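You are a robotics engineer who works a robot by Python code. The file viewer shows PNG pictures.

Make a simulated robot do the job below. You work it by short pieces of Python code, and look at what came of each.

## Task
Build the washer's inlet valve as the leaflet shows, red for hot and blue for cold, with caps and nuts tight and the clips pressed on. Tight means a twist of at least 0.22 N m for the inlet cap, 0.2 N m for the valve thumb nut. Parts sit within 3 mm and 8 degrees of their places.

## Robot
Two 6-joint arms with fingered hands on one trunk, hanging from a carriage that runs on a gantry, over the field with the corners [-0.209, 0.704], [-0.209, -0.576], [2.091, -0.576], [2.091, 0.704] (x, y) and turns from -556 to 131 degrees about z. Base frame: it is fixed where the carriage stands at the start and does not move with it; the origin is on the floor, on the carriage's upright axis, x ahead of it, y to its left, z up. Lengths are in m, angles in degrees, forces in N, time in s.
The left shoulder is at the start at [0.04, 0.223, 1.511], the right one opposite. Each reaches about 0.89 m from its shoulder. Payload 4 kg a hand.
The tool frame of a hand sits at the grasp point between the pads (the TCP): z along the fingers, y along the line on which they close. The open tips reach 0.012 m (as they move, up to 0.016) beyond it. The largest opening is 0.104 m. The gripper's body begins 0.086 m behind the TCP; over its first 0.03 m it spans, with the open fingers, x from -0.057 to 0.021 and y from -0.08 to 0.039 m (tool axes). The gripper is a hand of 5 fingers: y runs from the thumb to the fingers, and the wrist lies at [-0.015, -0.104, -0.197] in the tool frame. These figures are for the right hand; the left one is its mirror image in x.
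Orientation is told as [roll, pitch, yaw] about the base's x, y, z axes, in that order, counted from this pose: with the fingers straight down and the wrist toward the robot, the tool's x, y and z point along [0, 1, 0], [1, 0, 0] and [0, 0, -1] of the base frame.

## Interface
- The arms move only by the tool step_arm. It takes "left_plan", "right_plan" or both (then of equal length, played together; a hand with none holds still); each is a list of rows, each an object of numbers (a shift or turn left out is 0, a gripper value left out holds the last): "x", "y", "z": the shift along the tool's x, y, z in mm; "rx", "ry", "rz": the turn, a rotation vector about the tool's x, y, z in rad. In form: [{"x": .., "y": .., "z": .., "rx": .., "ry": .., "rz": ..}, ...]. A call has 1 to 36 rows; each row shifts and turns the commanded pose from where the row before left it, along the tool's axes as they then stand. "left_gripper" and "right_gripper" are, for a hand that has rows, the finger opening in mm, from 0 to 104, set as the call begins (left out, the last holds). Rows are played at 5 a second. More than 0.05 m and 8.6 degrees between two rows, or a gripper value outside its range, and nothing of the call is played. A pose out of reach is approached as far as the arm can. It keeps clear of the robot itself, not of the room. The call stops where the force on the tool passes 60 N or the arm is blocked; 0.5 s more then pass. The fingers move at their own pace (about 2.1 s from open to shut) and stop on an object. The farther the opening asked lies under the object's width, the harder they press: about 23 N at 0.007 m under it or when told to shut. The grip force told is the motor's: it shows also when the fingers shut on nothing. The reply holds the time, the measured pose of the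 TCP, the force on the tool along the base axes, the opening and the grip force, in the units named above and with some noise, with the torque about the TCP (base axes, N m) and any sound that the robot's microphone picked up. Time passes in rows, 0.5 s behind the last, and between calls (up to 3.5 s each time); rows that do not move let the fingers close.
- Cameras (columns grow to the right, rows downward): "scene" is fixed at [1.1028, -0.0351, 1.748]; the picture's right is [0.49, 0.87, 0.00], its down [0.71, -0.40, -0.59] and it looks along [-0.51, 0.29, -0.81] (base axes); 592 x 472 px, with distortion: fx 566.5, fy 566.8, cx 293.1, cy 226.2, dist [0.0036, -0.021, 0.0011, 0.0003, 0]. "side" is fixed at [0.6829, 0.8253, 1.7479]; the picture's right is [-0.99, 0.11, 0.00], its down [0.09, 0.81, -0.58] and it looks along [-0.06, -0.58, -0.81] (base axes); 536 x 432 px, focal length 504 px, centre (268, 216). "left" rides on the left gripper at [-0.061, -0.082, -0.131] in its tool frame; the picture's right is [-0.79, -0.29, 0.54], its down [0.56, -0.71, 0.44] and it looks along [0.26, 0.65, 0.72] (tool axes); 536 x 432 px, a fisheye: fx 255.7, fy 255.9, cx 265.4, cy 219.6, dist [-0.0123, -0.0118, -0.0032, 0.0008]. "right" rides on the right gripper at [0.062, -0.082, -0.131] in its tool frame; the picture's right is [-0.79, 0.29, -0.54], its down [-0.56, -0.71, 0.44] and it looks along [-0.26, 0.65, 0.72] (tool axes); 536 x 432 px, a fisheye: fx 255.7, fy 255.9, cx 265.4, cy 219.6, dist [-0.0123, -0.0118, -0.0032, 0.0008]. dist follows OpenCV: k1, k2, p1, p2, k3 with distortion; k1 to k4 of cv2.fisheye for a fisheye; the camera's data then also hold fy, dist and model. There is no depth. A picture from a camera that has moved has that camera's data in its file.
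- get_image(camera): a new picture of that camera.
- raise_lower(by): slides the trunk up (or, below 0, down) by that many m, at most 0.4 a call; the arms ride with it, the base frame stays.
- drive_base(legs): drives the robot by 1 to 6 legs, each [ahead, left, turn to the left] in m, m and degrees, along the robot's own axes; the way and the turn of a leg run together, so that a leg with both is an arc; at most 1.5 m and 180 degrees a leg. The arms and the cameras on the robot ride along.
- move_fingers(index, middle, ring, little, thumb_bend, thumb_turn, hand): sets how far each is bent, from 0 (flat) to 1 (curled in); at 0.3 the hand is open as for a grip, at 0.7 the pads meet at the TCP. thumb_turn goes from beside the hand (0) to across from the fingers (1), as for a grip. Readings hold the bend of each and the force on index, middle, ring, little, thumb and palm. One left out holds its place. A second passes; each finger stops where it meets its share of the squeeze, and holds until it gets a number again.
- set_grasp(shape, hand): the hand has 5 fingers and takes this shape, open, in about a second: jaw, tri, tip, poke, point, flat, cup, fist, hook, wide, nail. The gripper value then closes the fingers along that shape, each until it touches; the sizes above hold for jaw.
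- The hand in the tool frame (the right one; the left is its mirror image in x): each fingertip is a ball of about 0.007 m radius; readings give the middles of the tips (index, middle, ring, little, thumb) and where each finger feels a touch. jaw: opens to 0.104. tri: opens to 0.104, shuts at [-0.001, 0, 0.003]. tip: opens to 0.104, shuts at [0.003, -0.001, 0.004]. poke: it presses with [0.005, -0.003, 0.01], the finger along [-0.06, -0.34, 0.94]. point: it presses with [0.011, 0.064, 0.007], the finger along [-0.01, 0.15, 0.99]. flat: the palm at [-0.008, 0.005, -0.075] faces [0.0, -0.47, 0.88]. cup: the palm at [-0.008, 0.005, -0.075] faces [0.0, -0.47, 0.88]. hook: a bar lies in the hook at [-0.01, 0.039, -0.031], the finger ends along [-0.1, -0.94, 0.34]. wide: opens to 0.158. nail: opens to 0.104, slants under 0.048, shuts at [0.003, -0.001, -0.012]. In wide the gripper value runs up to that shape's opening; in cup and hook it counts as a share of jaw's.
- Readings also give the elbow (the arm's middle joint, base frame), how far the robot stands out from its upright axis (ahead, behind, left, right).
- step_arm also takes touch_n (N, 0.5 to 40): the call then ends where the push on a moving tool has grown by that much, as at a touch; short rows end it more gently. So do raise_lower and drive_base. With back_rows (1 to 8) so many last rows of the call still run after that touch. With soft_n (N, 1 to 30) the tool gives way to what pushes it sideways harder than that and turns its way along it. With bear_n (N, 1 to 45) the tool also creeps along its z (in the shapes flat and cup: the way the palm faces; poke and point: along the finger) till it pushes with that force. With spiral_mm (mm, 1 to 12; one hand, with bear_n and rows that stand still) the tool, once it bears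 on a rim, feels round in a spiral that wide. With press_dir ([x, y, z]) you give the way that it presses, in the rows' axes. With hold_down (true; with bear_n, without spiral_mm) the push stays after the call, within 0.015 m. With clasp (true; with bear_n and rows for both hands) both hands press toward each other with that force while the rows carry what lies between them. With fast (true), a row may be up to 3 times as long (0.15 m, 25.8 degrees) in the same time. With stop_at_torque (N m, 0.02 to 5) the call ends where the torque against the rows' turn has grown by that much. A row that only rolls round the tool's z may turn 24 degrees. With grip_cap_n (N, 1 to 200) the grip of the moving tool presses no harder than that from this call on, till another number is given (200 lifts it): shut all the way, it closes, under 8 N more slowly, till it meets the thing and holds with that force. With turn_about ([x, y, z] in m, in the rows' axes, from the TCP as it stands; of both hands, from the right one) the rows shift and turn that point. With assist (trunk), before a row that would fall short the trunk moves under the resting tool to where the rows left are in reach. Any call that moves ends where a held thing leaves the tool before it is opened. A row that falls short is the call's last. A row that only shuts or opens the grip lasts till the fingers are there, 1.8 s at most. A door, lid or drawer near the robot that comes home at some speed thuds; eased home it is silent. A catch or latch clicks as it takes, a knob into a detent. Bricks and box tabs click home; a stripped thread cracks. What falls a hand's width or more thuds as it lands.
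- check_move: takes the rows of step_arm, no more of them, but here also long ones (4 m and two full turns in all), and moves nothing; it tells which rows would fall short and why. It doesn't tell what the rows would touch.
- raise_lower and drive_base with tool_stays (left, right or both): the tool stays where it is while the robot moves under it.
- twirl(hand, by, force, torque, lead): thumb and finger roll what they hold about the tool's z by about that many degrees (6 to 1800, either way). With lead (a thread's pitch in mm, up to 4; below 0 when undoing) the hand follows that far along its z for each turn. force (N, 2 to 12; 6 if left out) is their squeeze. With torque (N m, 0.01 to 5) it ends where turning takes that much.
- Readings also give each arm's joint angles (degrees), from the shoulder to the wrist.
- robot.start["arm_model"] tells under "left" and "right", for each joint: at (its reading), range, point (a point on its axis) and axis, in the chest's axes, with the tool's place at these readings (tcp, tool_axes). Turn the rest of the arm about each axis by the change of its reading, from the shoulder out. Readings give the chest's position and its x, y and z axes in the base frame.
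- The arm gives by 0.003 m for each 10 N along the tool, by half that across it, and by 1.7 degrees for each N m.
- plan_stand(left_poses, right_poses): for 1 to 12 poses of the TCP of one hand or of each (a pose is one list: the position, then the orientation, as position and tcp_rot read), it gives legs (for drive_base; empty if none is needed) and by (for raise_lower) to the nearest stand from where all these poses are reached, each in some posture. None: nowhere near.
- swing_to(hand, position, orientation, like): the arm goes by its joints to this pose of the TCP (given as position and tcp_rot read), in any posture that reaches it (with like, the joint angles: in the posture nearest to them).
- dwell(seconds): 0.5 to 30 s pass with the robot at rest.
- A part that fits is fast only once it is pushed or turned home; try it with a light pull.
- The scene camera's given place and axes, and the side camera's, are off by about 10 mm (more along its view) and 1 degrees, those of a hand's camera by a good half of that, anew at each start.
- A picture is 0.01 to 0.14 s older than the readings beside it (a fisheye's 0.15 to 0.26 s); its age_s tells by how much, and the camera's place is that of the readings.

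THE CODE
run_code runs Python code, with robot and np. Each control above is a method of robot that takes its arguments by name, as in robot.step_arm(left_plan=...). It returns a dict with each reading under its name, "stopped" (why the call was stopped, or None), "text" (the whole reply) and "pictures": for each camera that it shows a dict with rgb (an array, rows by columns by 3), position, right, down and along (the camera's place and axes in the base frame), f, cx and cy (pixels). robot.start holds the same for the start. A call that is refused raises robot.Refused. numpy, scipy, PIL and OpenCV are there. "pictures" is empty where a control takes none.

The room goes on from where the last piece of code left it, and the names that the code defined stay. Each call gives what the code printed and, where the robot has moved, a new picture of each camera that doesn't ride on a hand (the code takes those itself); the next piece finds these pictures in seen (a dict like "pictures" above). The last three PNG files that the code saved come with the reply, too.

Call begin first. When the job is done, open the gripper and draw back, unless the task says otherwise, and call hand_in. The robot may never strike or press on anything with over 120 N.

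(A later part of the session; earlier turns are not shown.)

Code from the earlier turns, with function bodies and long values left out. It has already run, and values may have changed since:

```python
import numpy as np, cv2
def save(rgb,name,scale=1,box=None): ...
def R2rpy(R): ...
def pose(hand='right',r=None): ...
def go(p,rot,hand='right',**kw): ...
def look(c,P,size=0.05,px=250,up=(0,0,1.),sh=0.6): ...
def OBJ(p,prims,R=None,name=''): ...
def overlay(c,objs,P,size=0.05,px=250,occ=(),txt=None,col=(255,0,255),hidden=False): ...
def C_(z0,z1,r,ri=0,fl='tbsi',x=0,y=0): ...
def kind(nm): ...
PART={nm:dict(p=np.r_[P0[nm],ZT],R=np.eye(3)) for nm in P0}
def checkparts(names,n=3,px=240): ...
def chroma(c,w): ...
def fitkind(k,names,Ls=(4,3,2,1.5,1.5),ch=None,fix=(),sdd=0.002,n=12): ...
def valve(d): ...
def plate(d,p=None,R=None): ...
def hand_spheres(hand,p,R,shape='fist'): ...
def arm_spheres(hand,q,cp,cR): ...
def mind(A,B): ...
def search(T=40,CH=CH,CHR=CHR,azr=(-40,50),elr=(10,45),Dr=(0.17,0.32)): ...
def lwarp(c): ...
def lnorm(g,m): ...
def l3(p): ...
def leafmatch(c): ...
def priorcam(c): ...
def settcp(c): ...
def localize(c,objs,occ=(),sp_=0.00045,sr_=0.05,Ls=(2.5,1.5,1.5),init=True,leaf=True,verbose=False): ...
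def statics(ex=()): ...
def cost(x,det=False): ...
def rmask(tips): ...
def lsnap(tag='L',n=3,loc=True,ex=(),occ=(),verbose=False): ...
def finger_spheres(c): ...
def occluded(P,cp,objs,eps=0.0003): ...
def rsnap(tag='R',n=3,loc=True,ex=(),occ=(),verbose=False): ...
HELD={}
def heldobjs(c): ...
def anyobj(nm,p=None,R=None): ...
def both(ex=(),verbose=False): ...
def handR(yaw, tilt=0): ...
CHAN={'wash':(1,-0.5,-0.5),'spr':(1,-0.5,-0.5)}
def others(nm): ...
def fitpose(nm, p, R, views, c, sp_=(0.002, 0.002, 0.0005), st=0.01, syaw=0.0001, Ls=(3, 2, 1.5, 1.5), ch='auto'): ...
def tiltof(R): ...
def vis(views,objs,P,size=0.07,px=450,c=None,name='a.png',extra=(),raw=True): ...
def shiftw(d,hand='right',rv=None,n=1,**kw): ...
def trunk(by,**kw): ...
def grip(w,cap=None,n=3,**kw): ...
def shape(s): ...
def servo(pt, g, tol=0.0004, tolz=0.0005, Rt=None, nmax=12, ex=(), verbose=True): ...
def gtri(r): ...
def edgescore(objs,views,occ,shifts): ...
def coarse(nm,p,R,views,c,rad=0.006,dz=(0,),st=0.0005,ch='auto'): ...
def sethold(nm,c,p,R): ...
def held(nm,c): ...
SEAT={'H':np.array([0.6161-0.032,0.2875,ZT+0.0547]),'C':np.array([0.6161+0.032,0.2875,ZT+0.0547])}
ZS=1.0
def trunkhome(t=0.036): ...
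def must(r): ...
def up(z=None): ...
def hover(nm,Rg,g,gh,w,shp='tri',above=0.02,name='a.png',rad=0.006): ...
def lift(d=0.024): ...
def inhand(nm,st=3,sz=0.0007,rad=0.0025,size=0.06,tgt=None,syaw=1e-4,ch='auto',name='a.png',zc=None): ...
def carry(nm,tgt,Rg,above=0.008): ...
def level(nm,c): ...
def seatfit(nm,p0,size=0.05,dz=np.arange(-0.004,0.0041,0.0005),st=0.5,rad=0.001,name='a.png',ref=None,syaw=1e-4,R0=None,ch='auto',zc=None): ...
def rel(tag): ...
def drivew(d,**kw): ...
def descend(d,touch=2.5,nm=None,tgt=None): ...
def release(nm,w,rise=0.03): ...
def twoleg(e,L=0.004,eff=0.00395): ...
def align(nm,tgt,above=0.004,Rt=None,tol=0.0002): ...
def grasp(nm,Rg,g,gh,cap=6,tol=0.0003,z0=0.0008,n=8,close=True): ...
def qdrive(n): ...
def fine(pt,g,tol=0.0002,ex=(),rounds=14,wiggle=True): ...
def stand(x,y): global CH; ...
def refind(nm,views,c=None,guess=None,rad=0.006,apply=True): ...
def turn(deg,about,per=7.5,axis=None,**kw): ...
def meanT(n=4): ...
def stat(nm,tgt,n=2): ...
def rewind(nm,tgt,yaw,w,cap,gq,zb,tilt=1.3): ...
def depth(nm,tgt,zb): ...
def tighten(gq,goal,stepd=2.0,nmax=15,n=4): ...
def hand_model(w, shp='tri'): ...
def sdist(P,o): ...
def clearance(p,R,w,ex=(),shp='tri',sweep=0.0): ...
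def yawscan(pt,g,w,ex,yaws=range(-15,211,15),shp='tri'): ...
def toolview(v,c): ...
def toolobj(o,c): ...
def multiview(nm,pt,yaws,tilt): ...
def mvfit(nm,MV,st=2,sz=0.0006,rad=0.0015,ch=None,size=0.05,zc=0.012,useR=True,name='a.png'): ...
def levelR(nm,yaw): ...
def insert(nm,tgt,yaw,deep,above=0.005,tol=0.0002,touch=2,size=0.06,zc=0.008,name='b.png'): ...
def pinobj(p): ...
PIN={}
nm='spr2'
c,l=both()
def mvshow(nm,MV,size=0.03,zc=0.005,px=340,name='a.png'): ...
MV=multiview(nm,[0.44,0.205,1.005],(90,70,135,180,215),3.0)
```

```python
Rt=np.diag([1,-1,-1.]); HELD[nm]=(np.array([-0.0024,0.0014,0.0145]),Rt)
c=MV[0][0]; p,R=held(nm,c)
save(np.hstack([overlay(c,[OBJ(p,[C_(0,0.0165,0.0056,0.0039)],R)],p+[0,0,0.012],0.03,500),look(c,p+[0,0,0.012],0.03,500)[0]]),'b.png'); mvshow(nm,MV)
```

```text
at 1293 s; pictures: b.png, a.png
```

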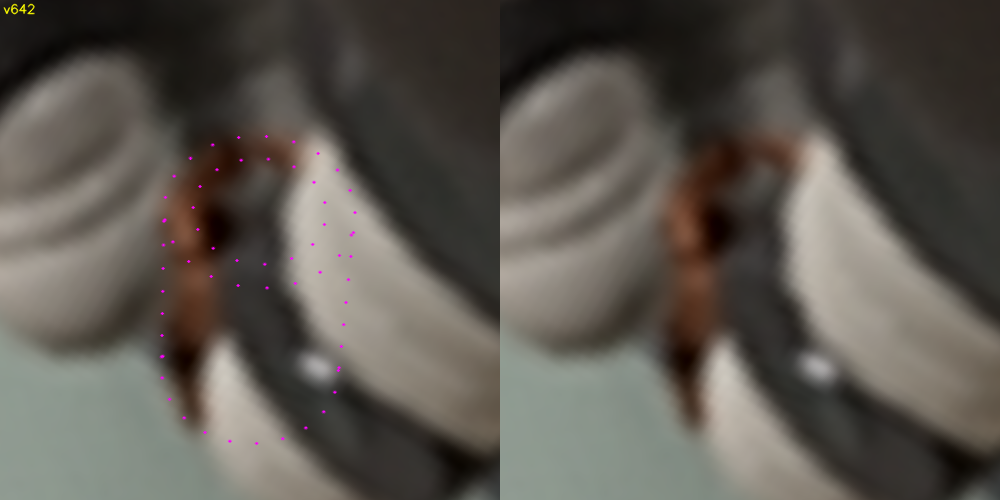

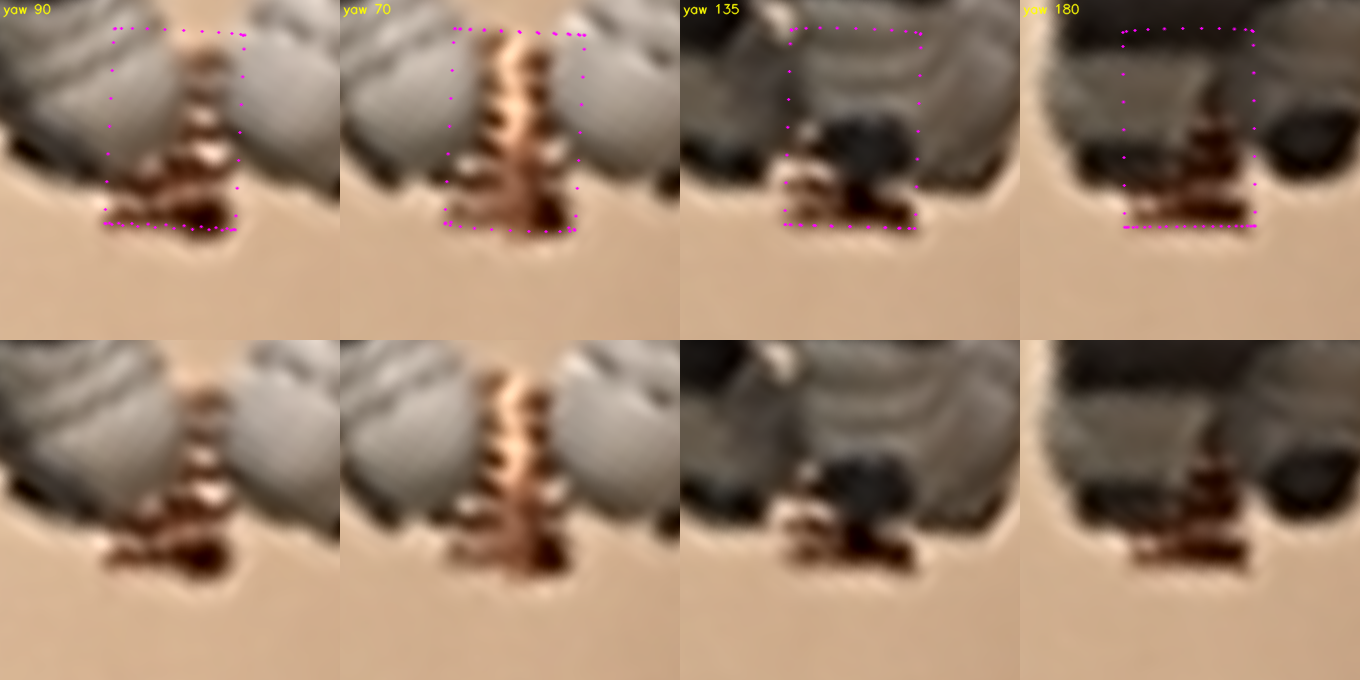

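```python
must(go([0.43,0.26,ZS],handR(100,0))); stand(0.385,-0.118)
tgt=PIN['C']; Rp=levelR(nm,95); print(clearance(tgt-[0,0,0.0096]-Rp@HELD[nm][0],Rp,22,ex=('plg2',)))
insert(nm,tgt,95,0.0105,touch=1.5,size=0.05,zc=0.004)
```

```text
(np.float64(17.0), 'capB')
rpy [ 0.  0. 95.]
fine [[-1.28, 0.7], [0.35, 1.04], [2.28, 0.04], [3.48, -0.66], [1.38, 0.38], [-0.32, -0.47], [1.12, -0.04], [-0.01, -0.08]] -> [-0.01 -0.08  0.82]
STOPPED: the force on the tool changed by as much as was asked; the commanded pose is now the measured one
F [0.3, -0.06, 0.92] ff [2.3, 4.3, 0.1, 0.0, 4.9, 0.1] bottom-tgt [-0.    0.33 -8.95]
at 1311 s; pictures: scene, side, b.png
```

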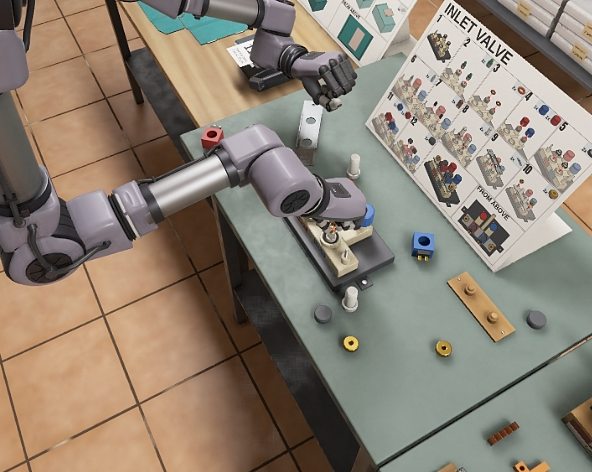

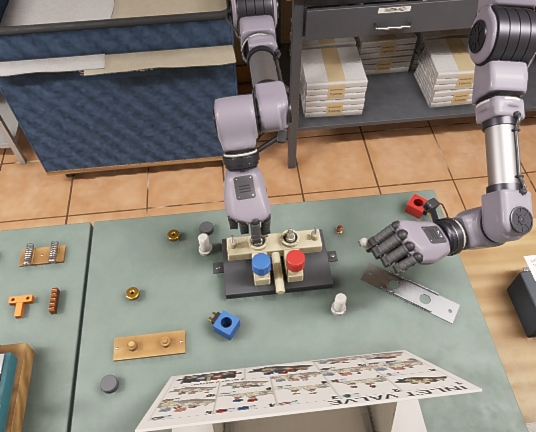

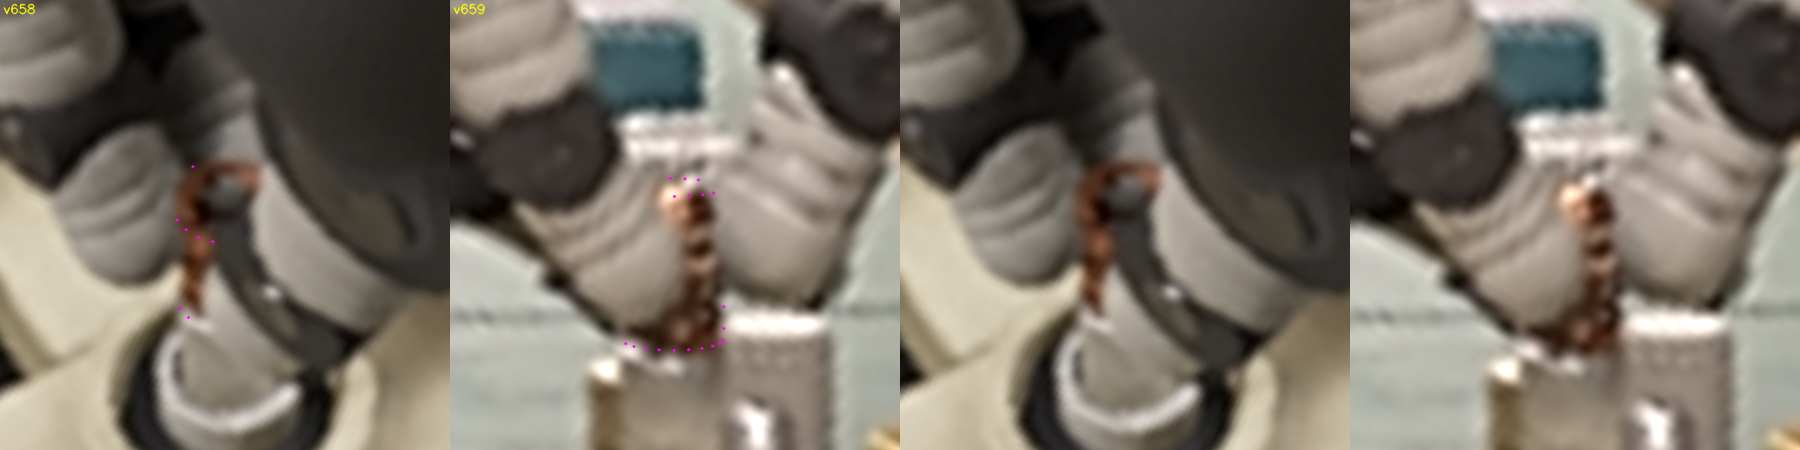

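```python
release(nm,24,0.02); shiftw([0,0,0.015]); trunkhome()
c,l,p,R=seatfit(nm,PIN['C']-[0,0,0.0094],dz=np.arange(-0.001,0.0011,0.0005),size=0.06,name='b.png',zc=0.0)
up(); stand(0.19,-0.16)
nm='spr1'; Rg=handR(130,0); g=np.array([-0.0024,0.0005,0.0034])
c,l,inf=hover(nm,Rg,g,0.0125,24,above=0.025)
```

```text
spr2 seat offset [ 0.4  -0.21  0.18] tilt [-0. -0.] n 72 rms 0.36
spr1 at [0.4715 0.2514] moved [-0.27  1.75] n 31 rms 0.33
at 1324 s; pictures: scene, side, b.png, a.png
```

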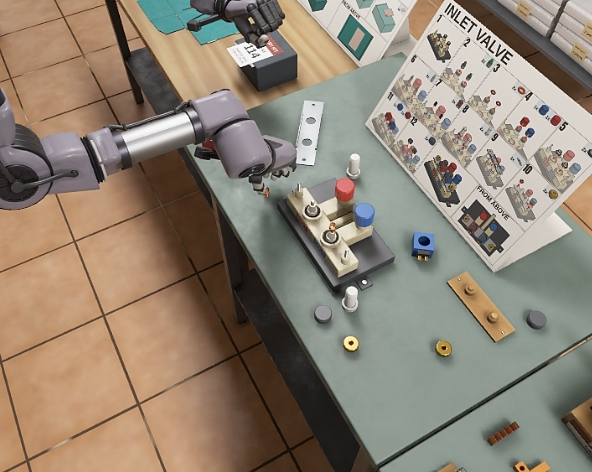

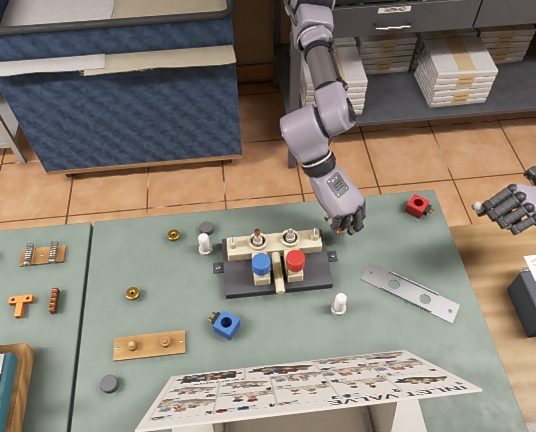

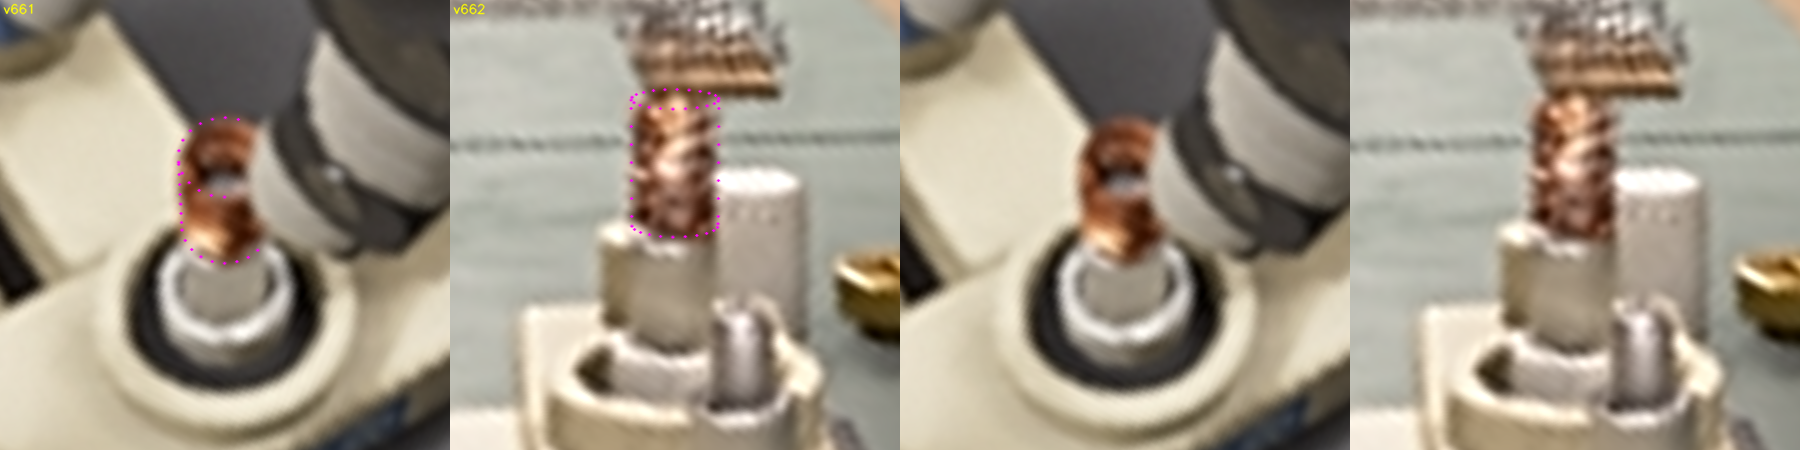

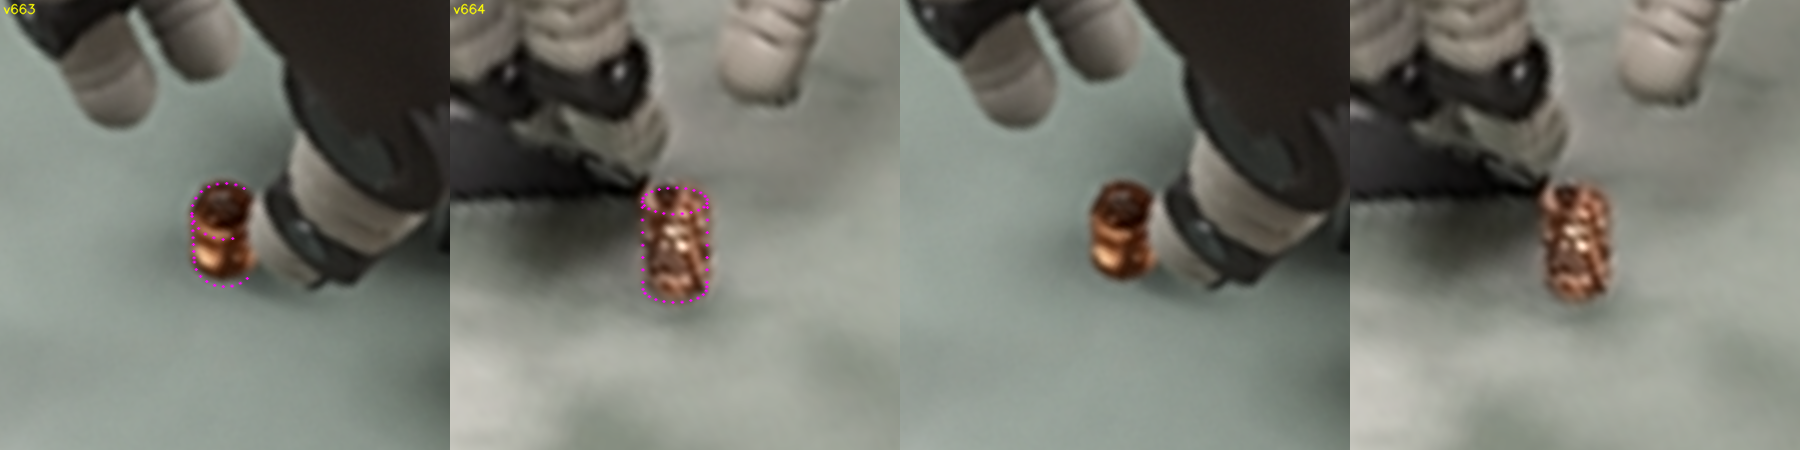

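```python
refind(nm,[c,l],c,rad=0.002)
c=grasp(nm,Rg,g,0.0125,cap=5,z0=0.0005,tol=0.0006); lift()
HELD[nm]=(np.array([-0.0024,0.0014,HELD[nm][0][2]]),Rt); print(HELD[nm][0])
stand(0.15,-0.16)
MV=multiview(nm,[0.44,0.205,1.005],(180,135,90,70),0.0); mvshow(nm,MV)
c=MV[2][0]; p,R=held(nm,c); print(np.array(c['tips'])*1000)
save(np.hstack([overlay(c,[OBJ(p,[C_(0,0.0165,0.0056,0.0039)],R)],p+[0,0,0.012],0.03,500),look(c,p+[0,0,0.012],0.03,500)[0]]),'b.png')
```

```text
spr1 at [0.4717 0.2497] moved [-0.07  0.08] n 69 rms 0.34
fine [[0.47, 0.12]] -> [ 0.47  0.12 -1.72]
right p [0.4694, 0.2473, 0.8777] rot [0.2, -0.1, 129.6] F [-0.5, -0.1, 0.1] T [-0.01, -0.04, 0.01] w 0.0027 gf 4.8 ff [2.1, 4.2, 0.0, 0.0, 5.5, 0.0] q [-5.7, 12.7, 0.0, 88.1, 40.7, -55.7, -50.1]
grasp pt err [ 0.77 -0.25 -0.22]
right p [0.466, 0.2481, 1.0018] rot [0.2, -0.2, 129.8] F [0.1, 0.2, 0.4] T [-0.02, 0.01, 0.0] w 0.0027 gf 5.1 ff [2.2, 4.2, 0.0, 0.0, 5.4, 0.0] q [-9.5, 18.5, 0.0, 112.7, 38.6, -70.7, -33.4]
[-0.0024  0.0014  0.0156]
[[  5.4   7.1   3.2]
 [-10.2   8.2   3.8]
 [-26.9  -4.3 -64.3]
 [-42.6  -8.6 -69.5]
 [ -0.2  -9.6   2.9]]
at 1344 s; pictures: scene, side, a.png, b.png
```

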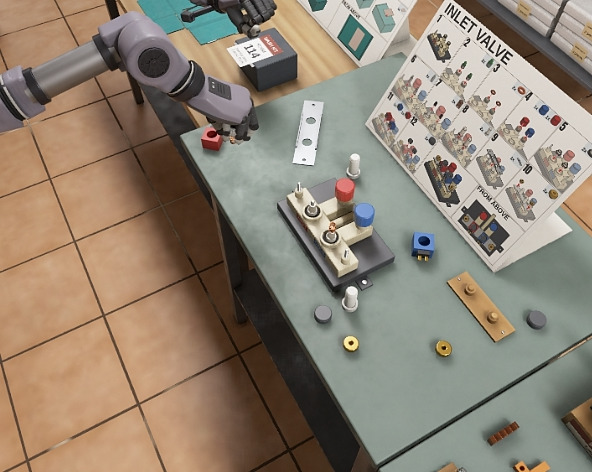

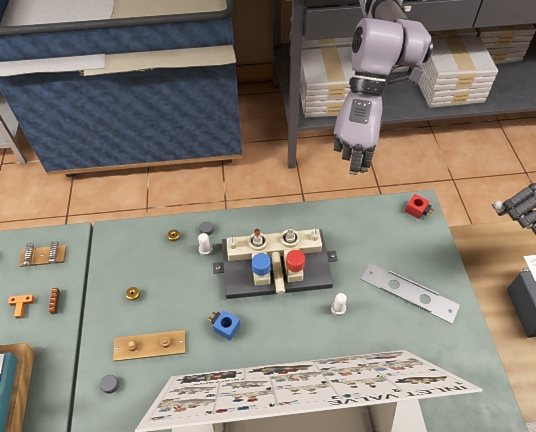

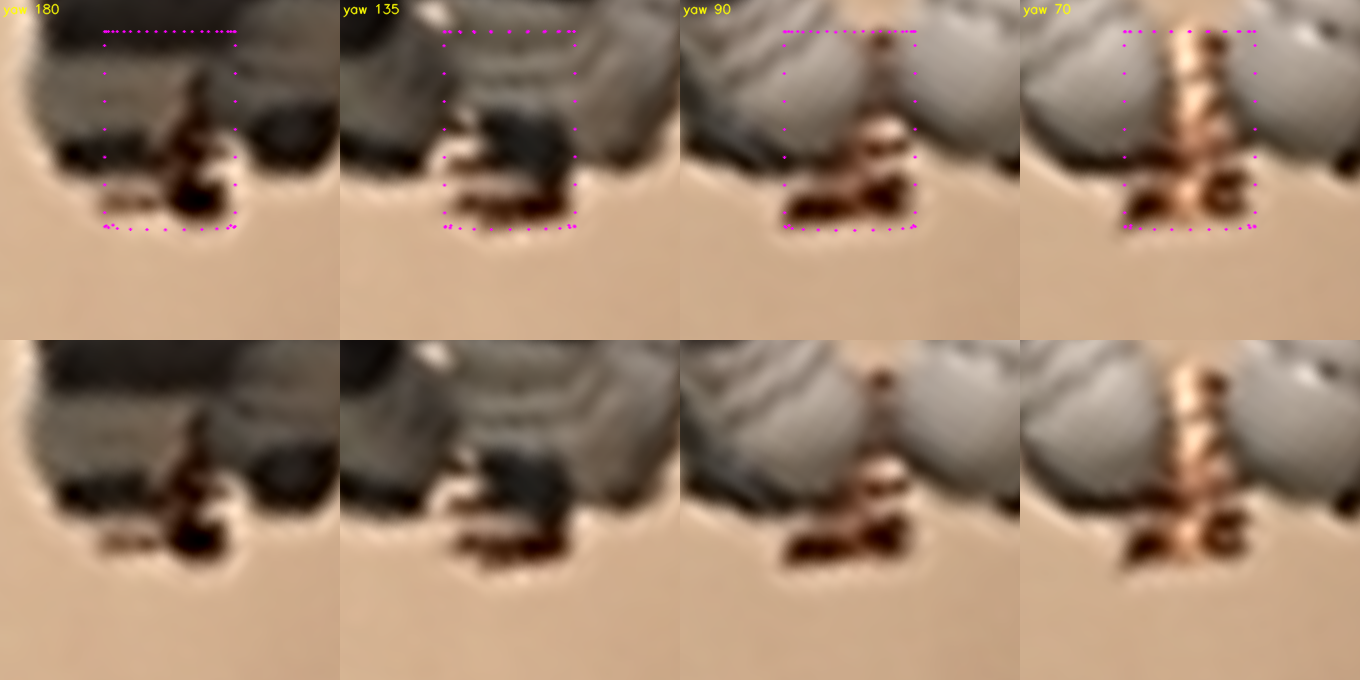

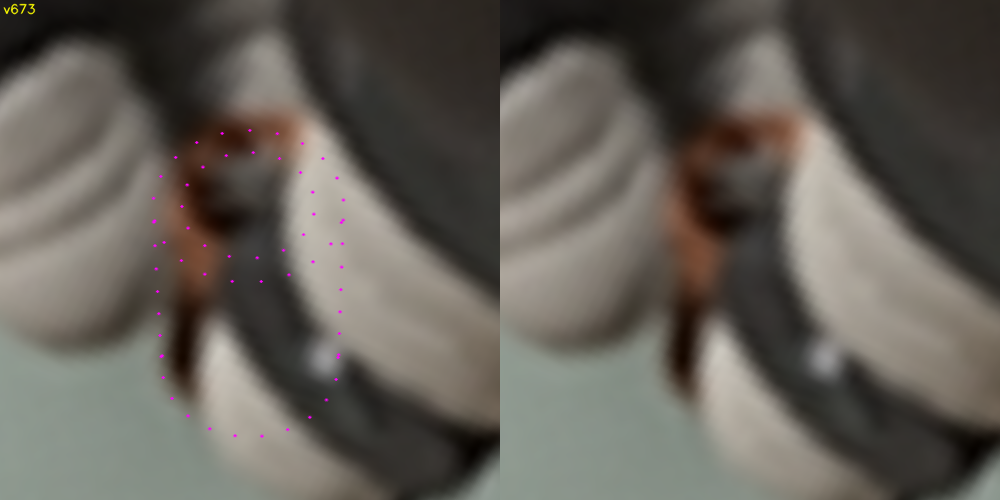

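```python
HELD[nm]=(np.array([-0.0028,0.0015,0.0151]),Rt)
must(go([0.43,0.26,ZS],handR(114,0))); stand(0.385,-0.118)
tgt=PIN['H']; Rp=levelR(nm,114); print(clearance(tgt-[0,0,0.0096]-Rp@HELD[nm][0],Rp,24,ex=('plg1',)))
insert(nm,tgt,114,0.0105,touch=1.5,size=0.05,zc=0.004)
```

```text
(np.float64(17.9), 'capR')
rpy [  0.   0. 114.]
fine [[-1.65, 1.84], [-2.18, 0.65], [-3.69, 0.25], [0.96, 0.3], [1.95, 2.02], [-0.15, -0.04]] -> [-0.15 -0.04  0.84]
STOPPED: the force on the tool changed by as much as was asked; the commanded pose is now the measured one
F [-0.04, -0.45, 1.02] ff [2.5, 4.9, 0.0, 0.0, 5.6, 0.1] bottom-tgt [-0.1   0.27 -8.76]
at 1359 s; pictures: scene, side, b.png
```

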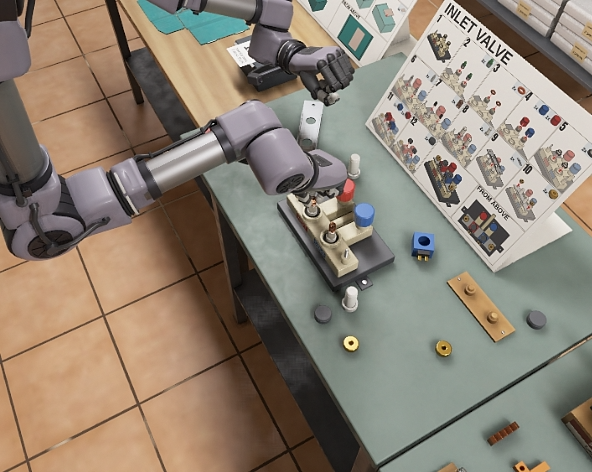

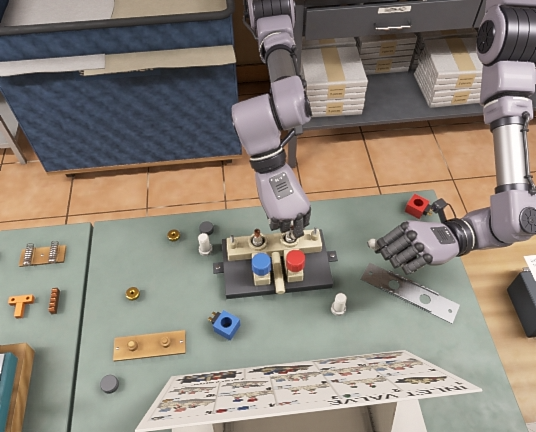

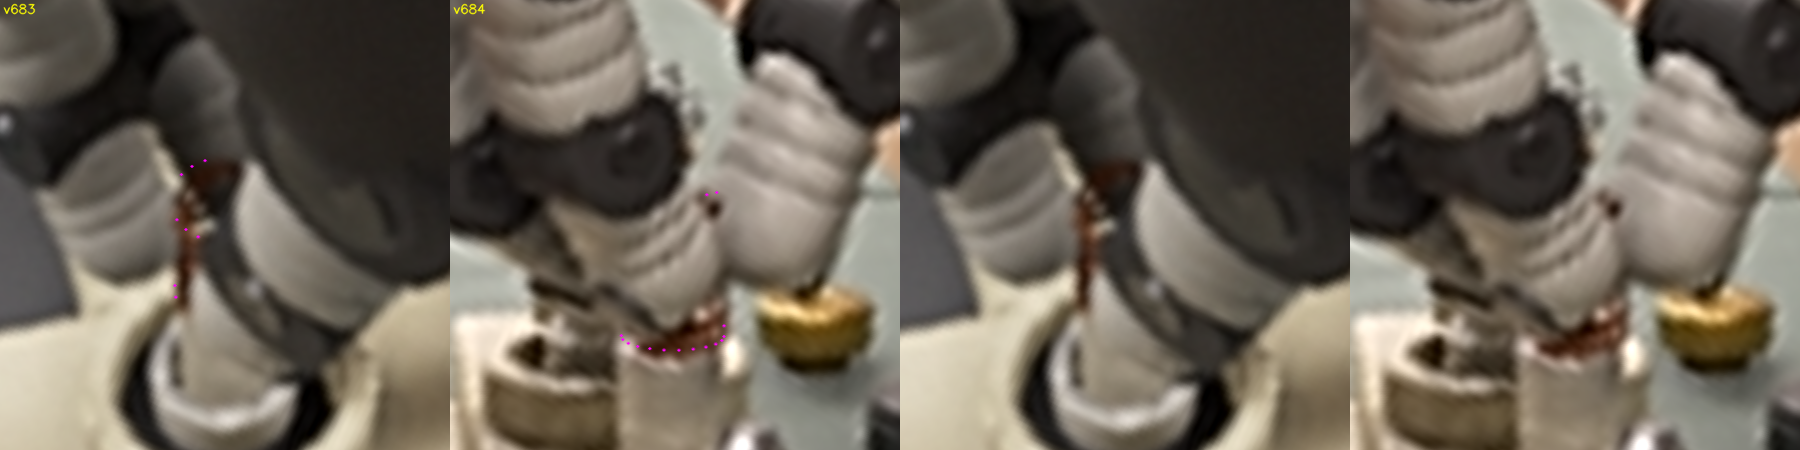

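```python
release(nm,24,0.02); shiftw([0,0,0.015]); trunkhome()
c,l,p,R=seatfit(nm,PIN['H']-[0,0,0.0094],dz=np.arange(-0.001,0.0011,0.0005),size=0.06,name='b.png',zc=0.0)
up()
nm='tube2'; g=np.array([-0.0018,-0.001,0.0034]); yawscan(PART[nm]['p']+[0,0,0.042],g,36,(nm,))
Rg=handR(90,1.0)
c,l,inf=hover(nm,Rg,g,0.042,36,above=0.03)
```

```text
spr1 seat offset [-0.01  0.07 -0.44] tilt [-0. -0.] n 71 rms 0.43
-15 10.4 valve | 0 9.5 valve | 15 12.0 valve | 30 15.5 valve | 45 19.3 valve | 60 23.8 valve | 75 21.2 clip1 | 90 20.4 clip1 | 105 21.4 clip1 | 120 16.0 valve | 135 11.1 valve | 150 8.1 valve | 165 7.7 valve | 180 8.4 valve | 195 8.1 valve | 210 11.5 valve | 
tube2 at [0.7563 0.2641] moved [ 0.23 -0.05] n 109 rms 0.29
at 1371 s; pictures: scene, side, b.png, a.png
```

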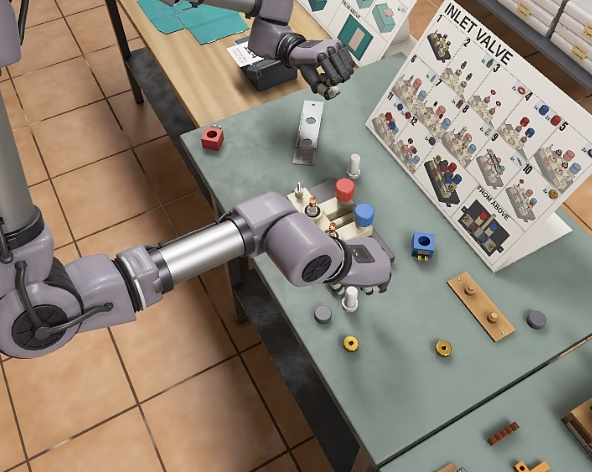

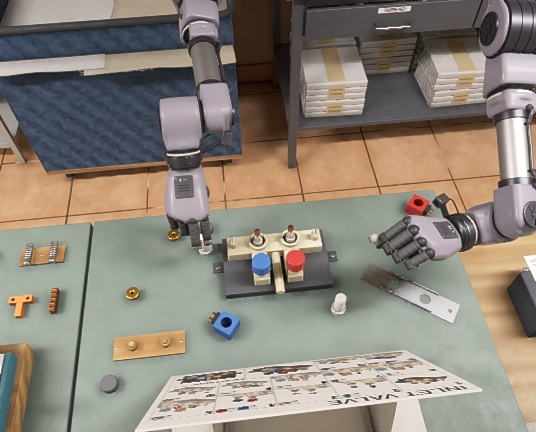

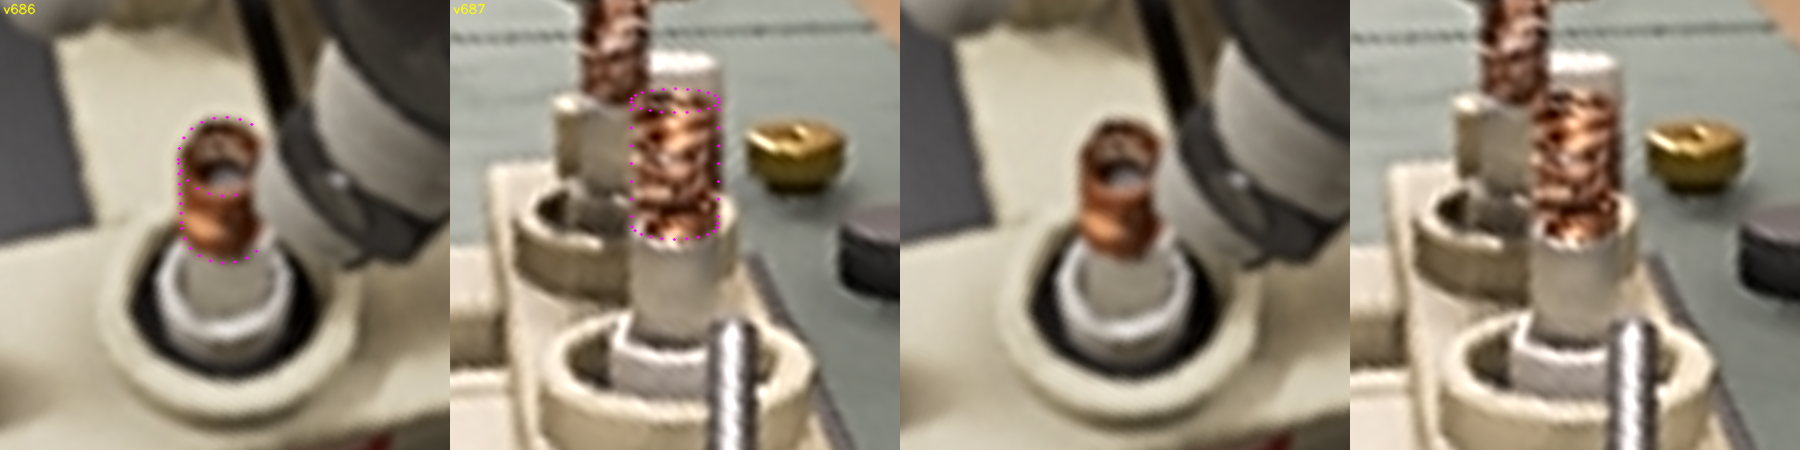

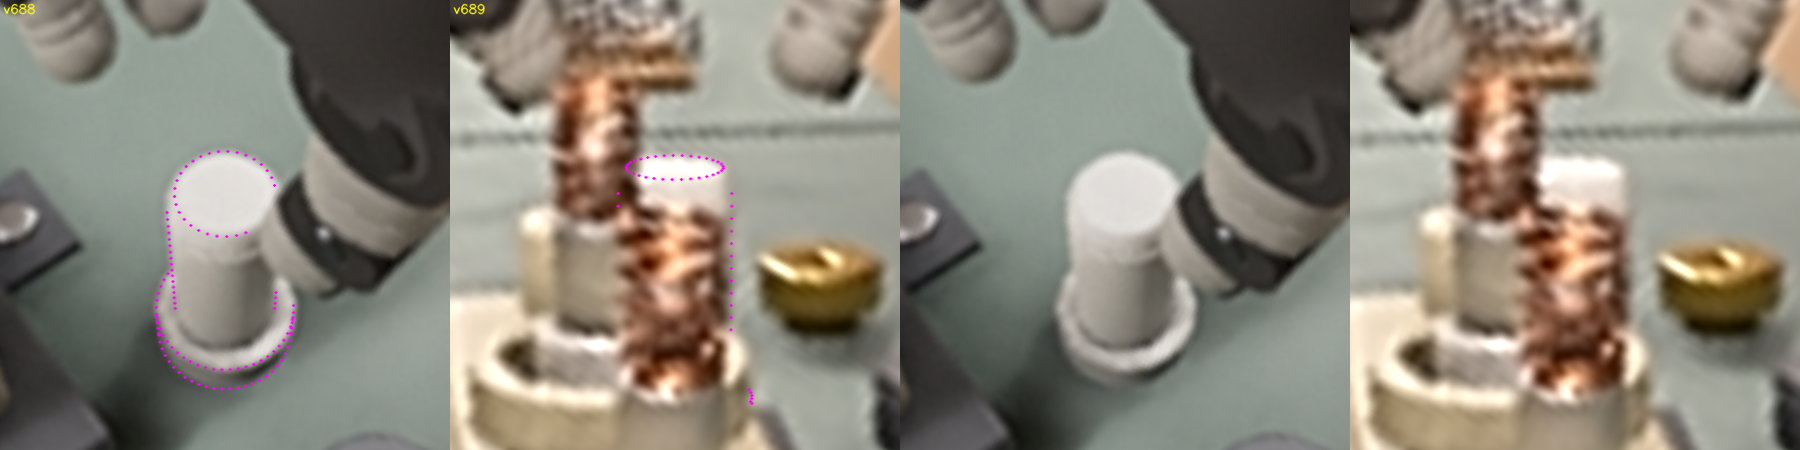

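```python
ZS=1.02
refind(nm,[c],c,rad=0.002)
c=grasp(nm,Rg,g,0.040,cap=7,z0=0.0005,tol=0.0006); lift()
MV=multiview(nm,[0.68,0.24,0.975],(90,60,130,175),1.0); mvfit(nm,MV,size=0.075,zc=0.025,rad=0.0021)
```

```text
tube2 at [0.7563 0.2641] moved [ 0.23 -0.05] n 109 rms 0.29
fine [[-1.0, 2.17], [-0.02, 0.26]] -> [-0.02  0.26 -3.71]
right p [0.7549, 0.2644, 0.9027] rot [0.2, -0.8, 89.7] F [0.0, -0.2, 0.8] T [0.01, 0.01, -0.01] w 0.0108 gf 5.4 ff [1.8, 4.0, 0.1, 0.0, 5.7, 0.0] q [-17.8, 18.6, 0.0, 96.1, 15.7, -40.2, 4.1]
grasp pt err [-0.08  0.34  0.26]
right p [0.7548, 0.2671, 1.0209] rot [0.2, -0.8, 89.7] F [0.1, -0.3, -0.3] T [-0.01, 0.02, 0.0] w 0.01 gf 4.2 ff [1.7, 3.8, 0.0, 0.0, 5.2, 0.1] q [-22.9, 29.9, 0.0, 118.3, 16.8, -55.4, 17.6]
tool pose [-0.51 -0.89 42.11] was [-1.84 -1.24 42.64] world tilt [0.7 1.2] sd [0.1  0.09 0.07 0.27 0.29] n 485 rms 0.31
at 1390 s; pictures: scene, side, a.png
```

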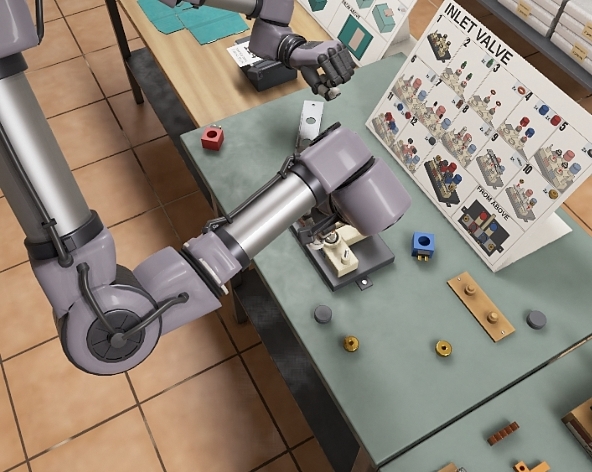

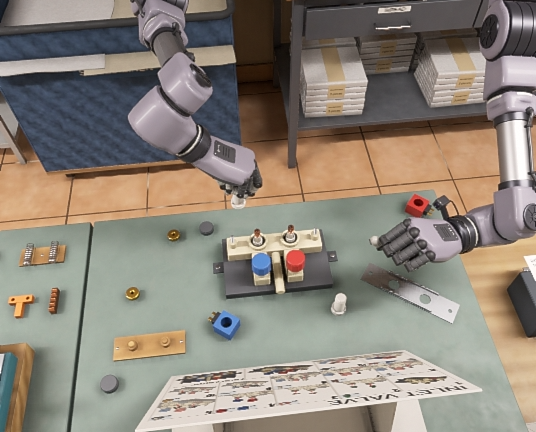

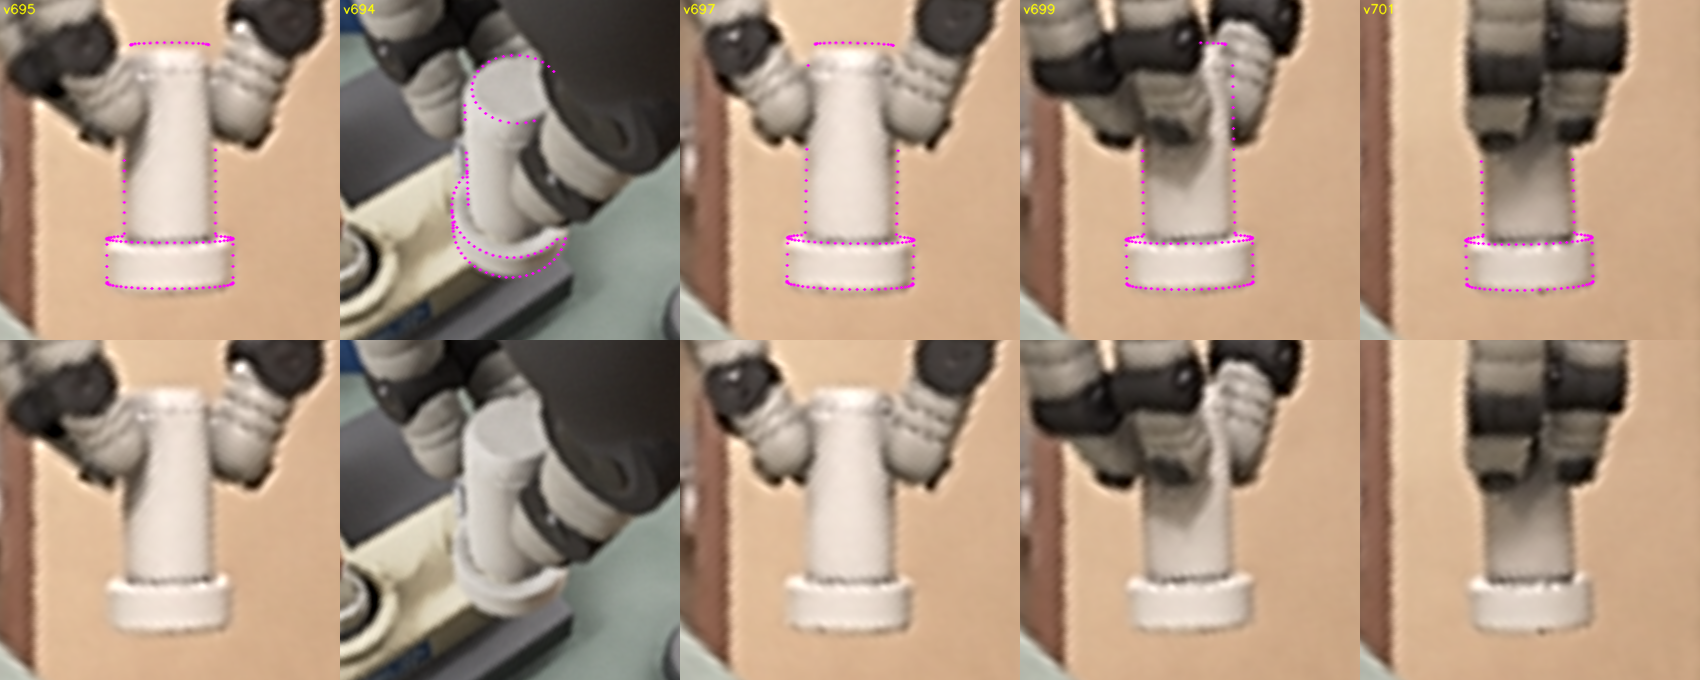

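```python
print(PART['spr2']['p']-SEAT['C'],PART['spr1']['p']-SEAT['H'])
tgt=np.r_[SEAT['C'][:2]+[0.00025,0.0003],0.9525]; Rp=levelR(nm,95); print(clearance(np.r_[tgt[:2],0.911]-Rp@HELD[nm][0],Rp,36))
insert(nm,tgt,95,0.034,touch=1.5,size=0.08,zc=0.0)
```

```text
[0.0009 0.001  0.0205] [-0.0005 -0.      0.0198]
(np.float64(12.0), 'spr2')
rpy [-1.4 -0.6 95. ]
fine [[1.66, 1.65], [2.72, 2.3], [-0.26, 0.13], [1.35, -0.88], [2.42, 1.02], [2.89, 1.8], [-0.09, -0.2]] -> [-0.09 -0.2  -1.21]
F [-0.1, -0.32, -0.31] ff [1.7, 4.5, 0.0, 0.0, 5.8, 0.0] bottom-tgt [  0.22   0.2  -34.02]
at 1405 s; pictures: scene, side, b.png
```

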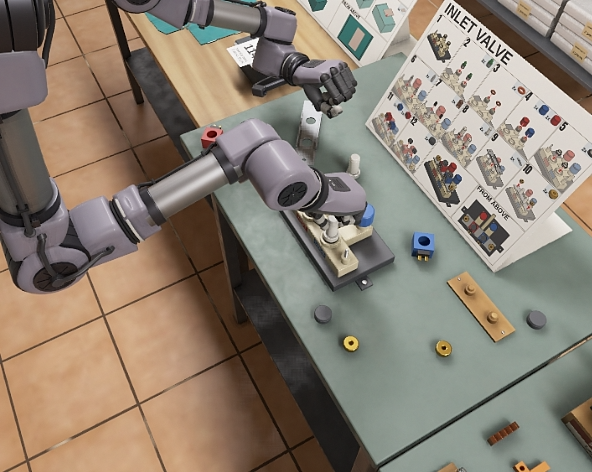

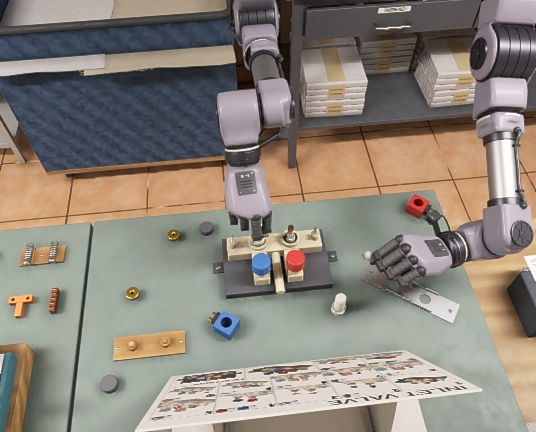

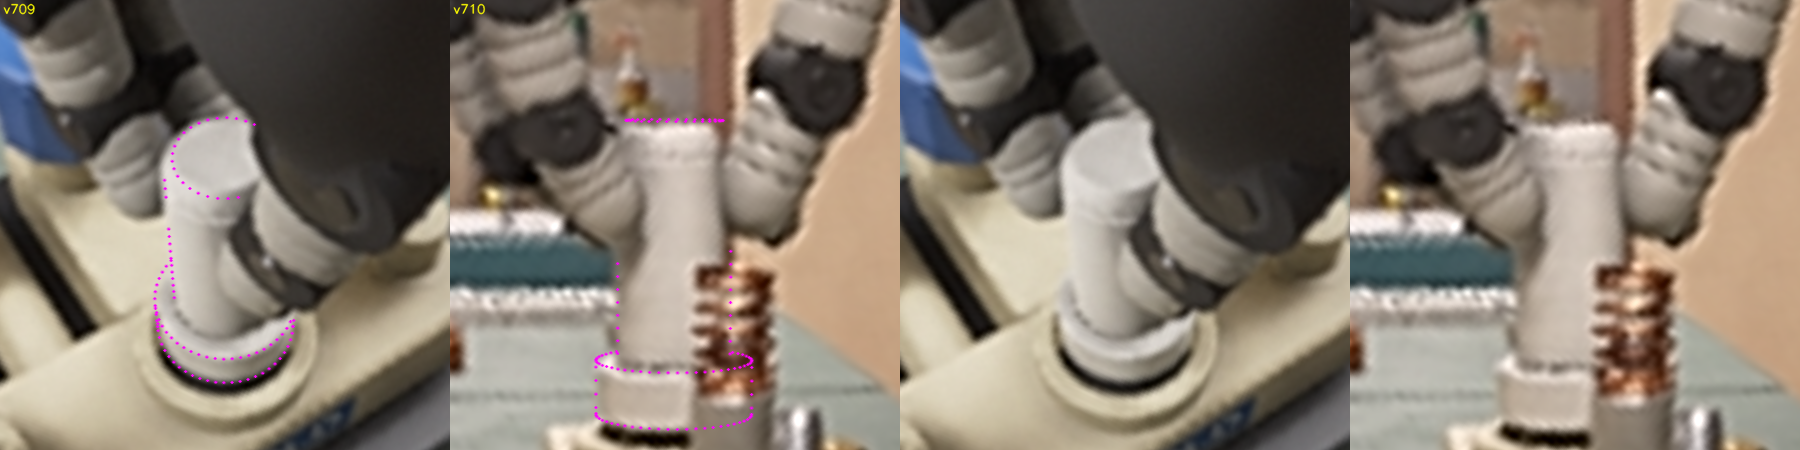

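```python
tgt=SEAT['C']; c=descend(0.010,2.0,nm,tgt); l=lsnap(ex=(nm,)); p,R=held(nm,c); print(tiltof(R))
vis([c,l],[anyobj(nm,p,R)],p+[0,0,0.01],0.07,c=c)
```

```text
STOPPED: the force on the tool changed by as much as was asked; the commanded pose is now the measured one
F [-0.13, 0.0, 0.32] ff [1.6, 4.4, 0.1, 0.0, 5.7, 0.0] bottom-tgt [ 0.56  0.71 -3.89]
[-0.2 -0.2]
at 1407 s; pictures: scene, side, a.png
```

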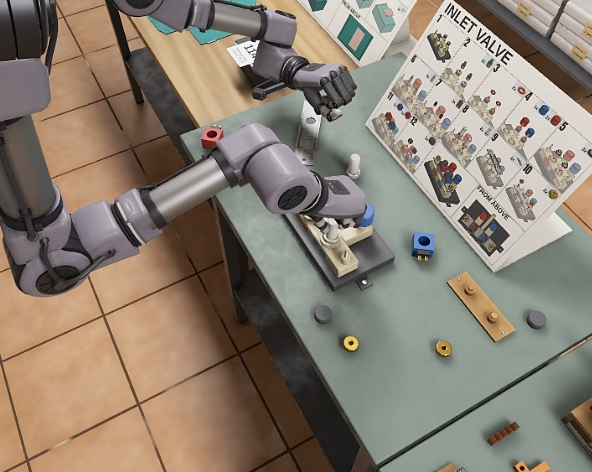

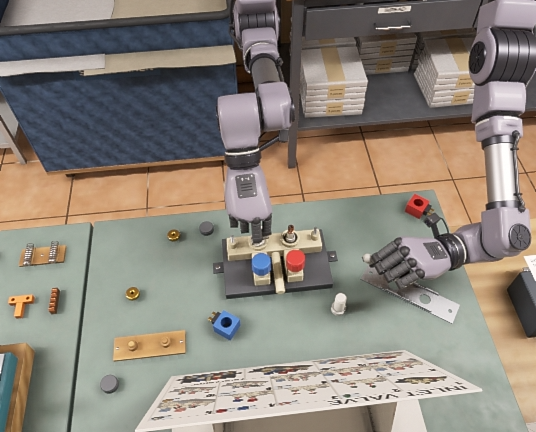

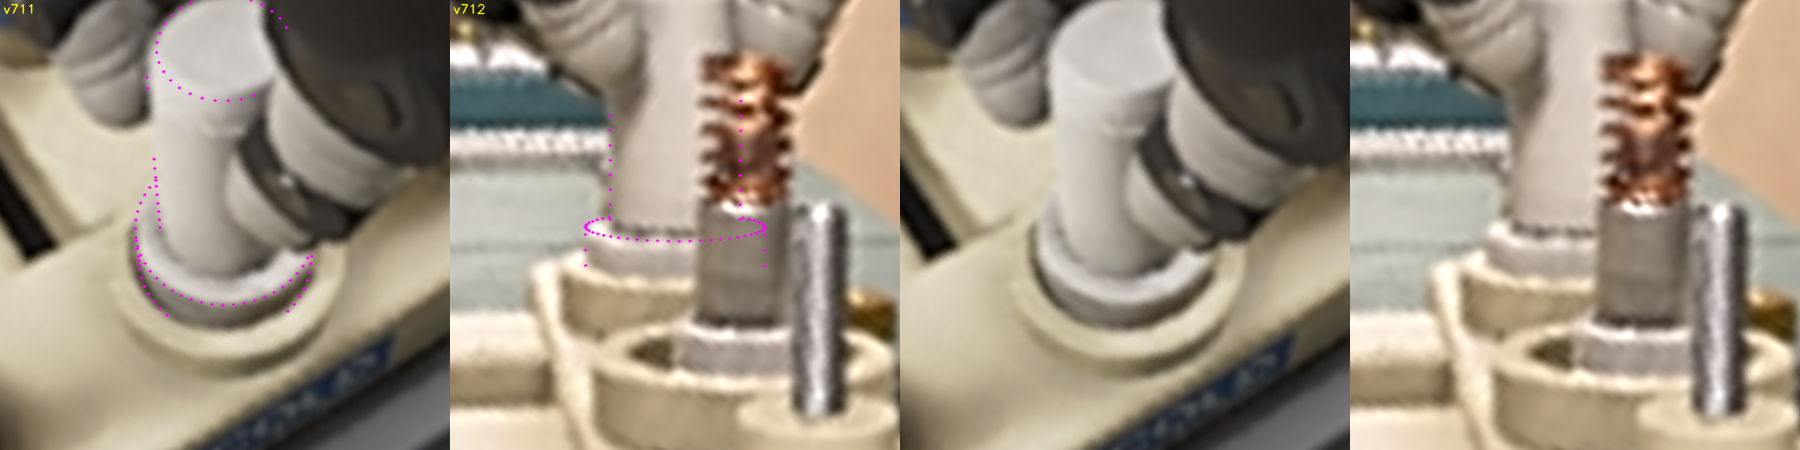

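```python
trunk(0.001); drivew(np.array([-0.0011,-0.0011])); c=descend(0.002,2.0,nm,tgt)
release(nm,36,0.02); shiftw([0,0,0.015]); trunkhome()
c,l,p,R=seatfit(nm,np.r_[SEAT['C'][:2],0.9108],dz=np.arange(-0.001,0.0011,0.0005),size=0.08,name='b.png',zc=0.025)
up(); stand(0.20,-0.13)
nm='tube1'; yawscan(PART[nm]['p']+[0,0,0.04],g,36,(nm,))
print(pose('left'))
```

```text
STOPPED: the force on the tool changed by as much as was asked; the commanded pose is now the measured one
F [-0.38, -0.12, 1.21] ff [1.6, 4.4, 0.1, 0.0, 5.7, 0.0] bottom-tgt [-0.38 -0.13 -4.05]
tube2 seat offset [ 0.26  0.26 -1.41] tilt [0.1 0.2] n 183 rms 0.26
-15 30.0 valve | 0 35.7 capR | 15 30.0 capR | 30 30.4 capR | 45 33.6 valve | 60 28.2 valve | 75 23.2 valve | 90 19.6 valve | 105 19.4 valve | 120 21.4 valve | 135 24.9 valve | 150 29.4 valve | 165 34.4 valve | 180 40.1 valve | 195 37.8 valve | 210 31.3 valve | 
(array([0.2893, 0.4052, 1.0291]), array([[-0.2599,  0.4489,  0.855 ],
       [ 0.9648,  0.1572,  0.2107],
       [-0.0398,  0.8796, -0.474 ]]))
at 1418 s; pictures: scene, side, b.png
```

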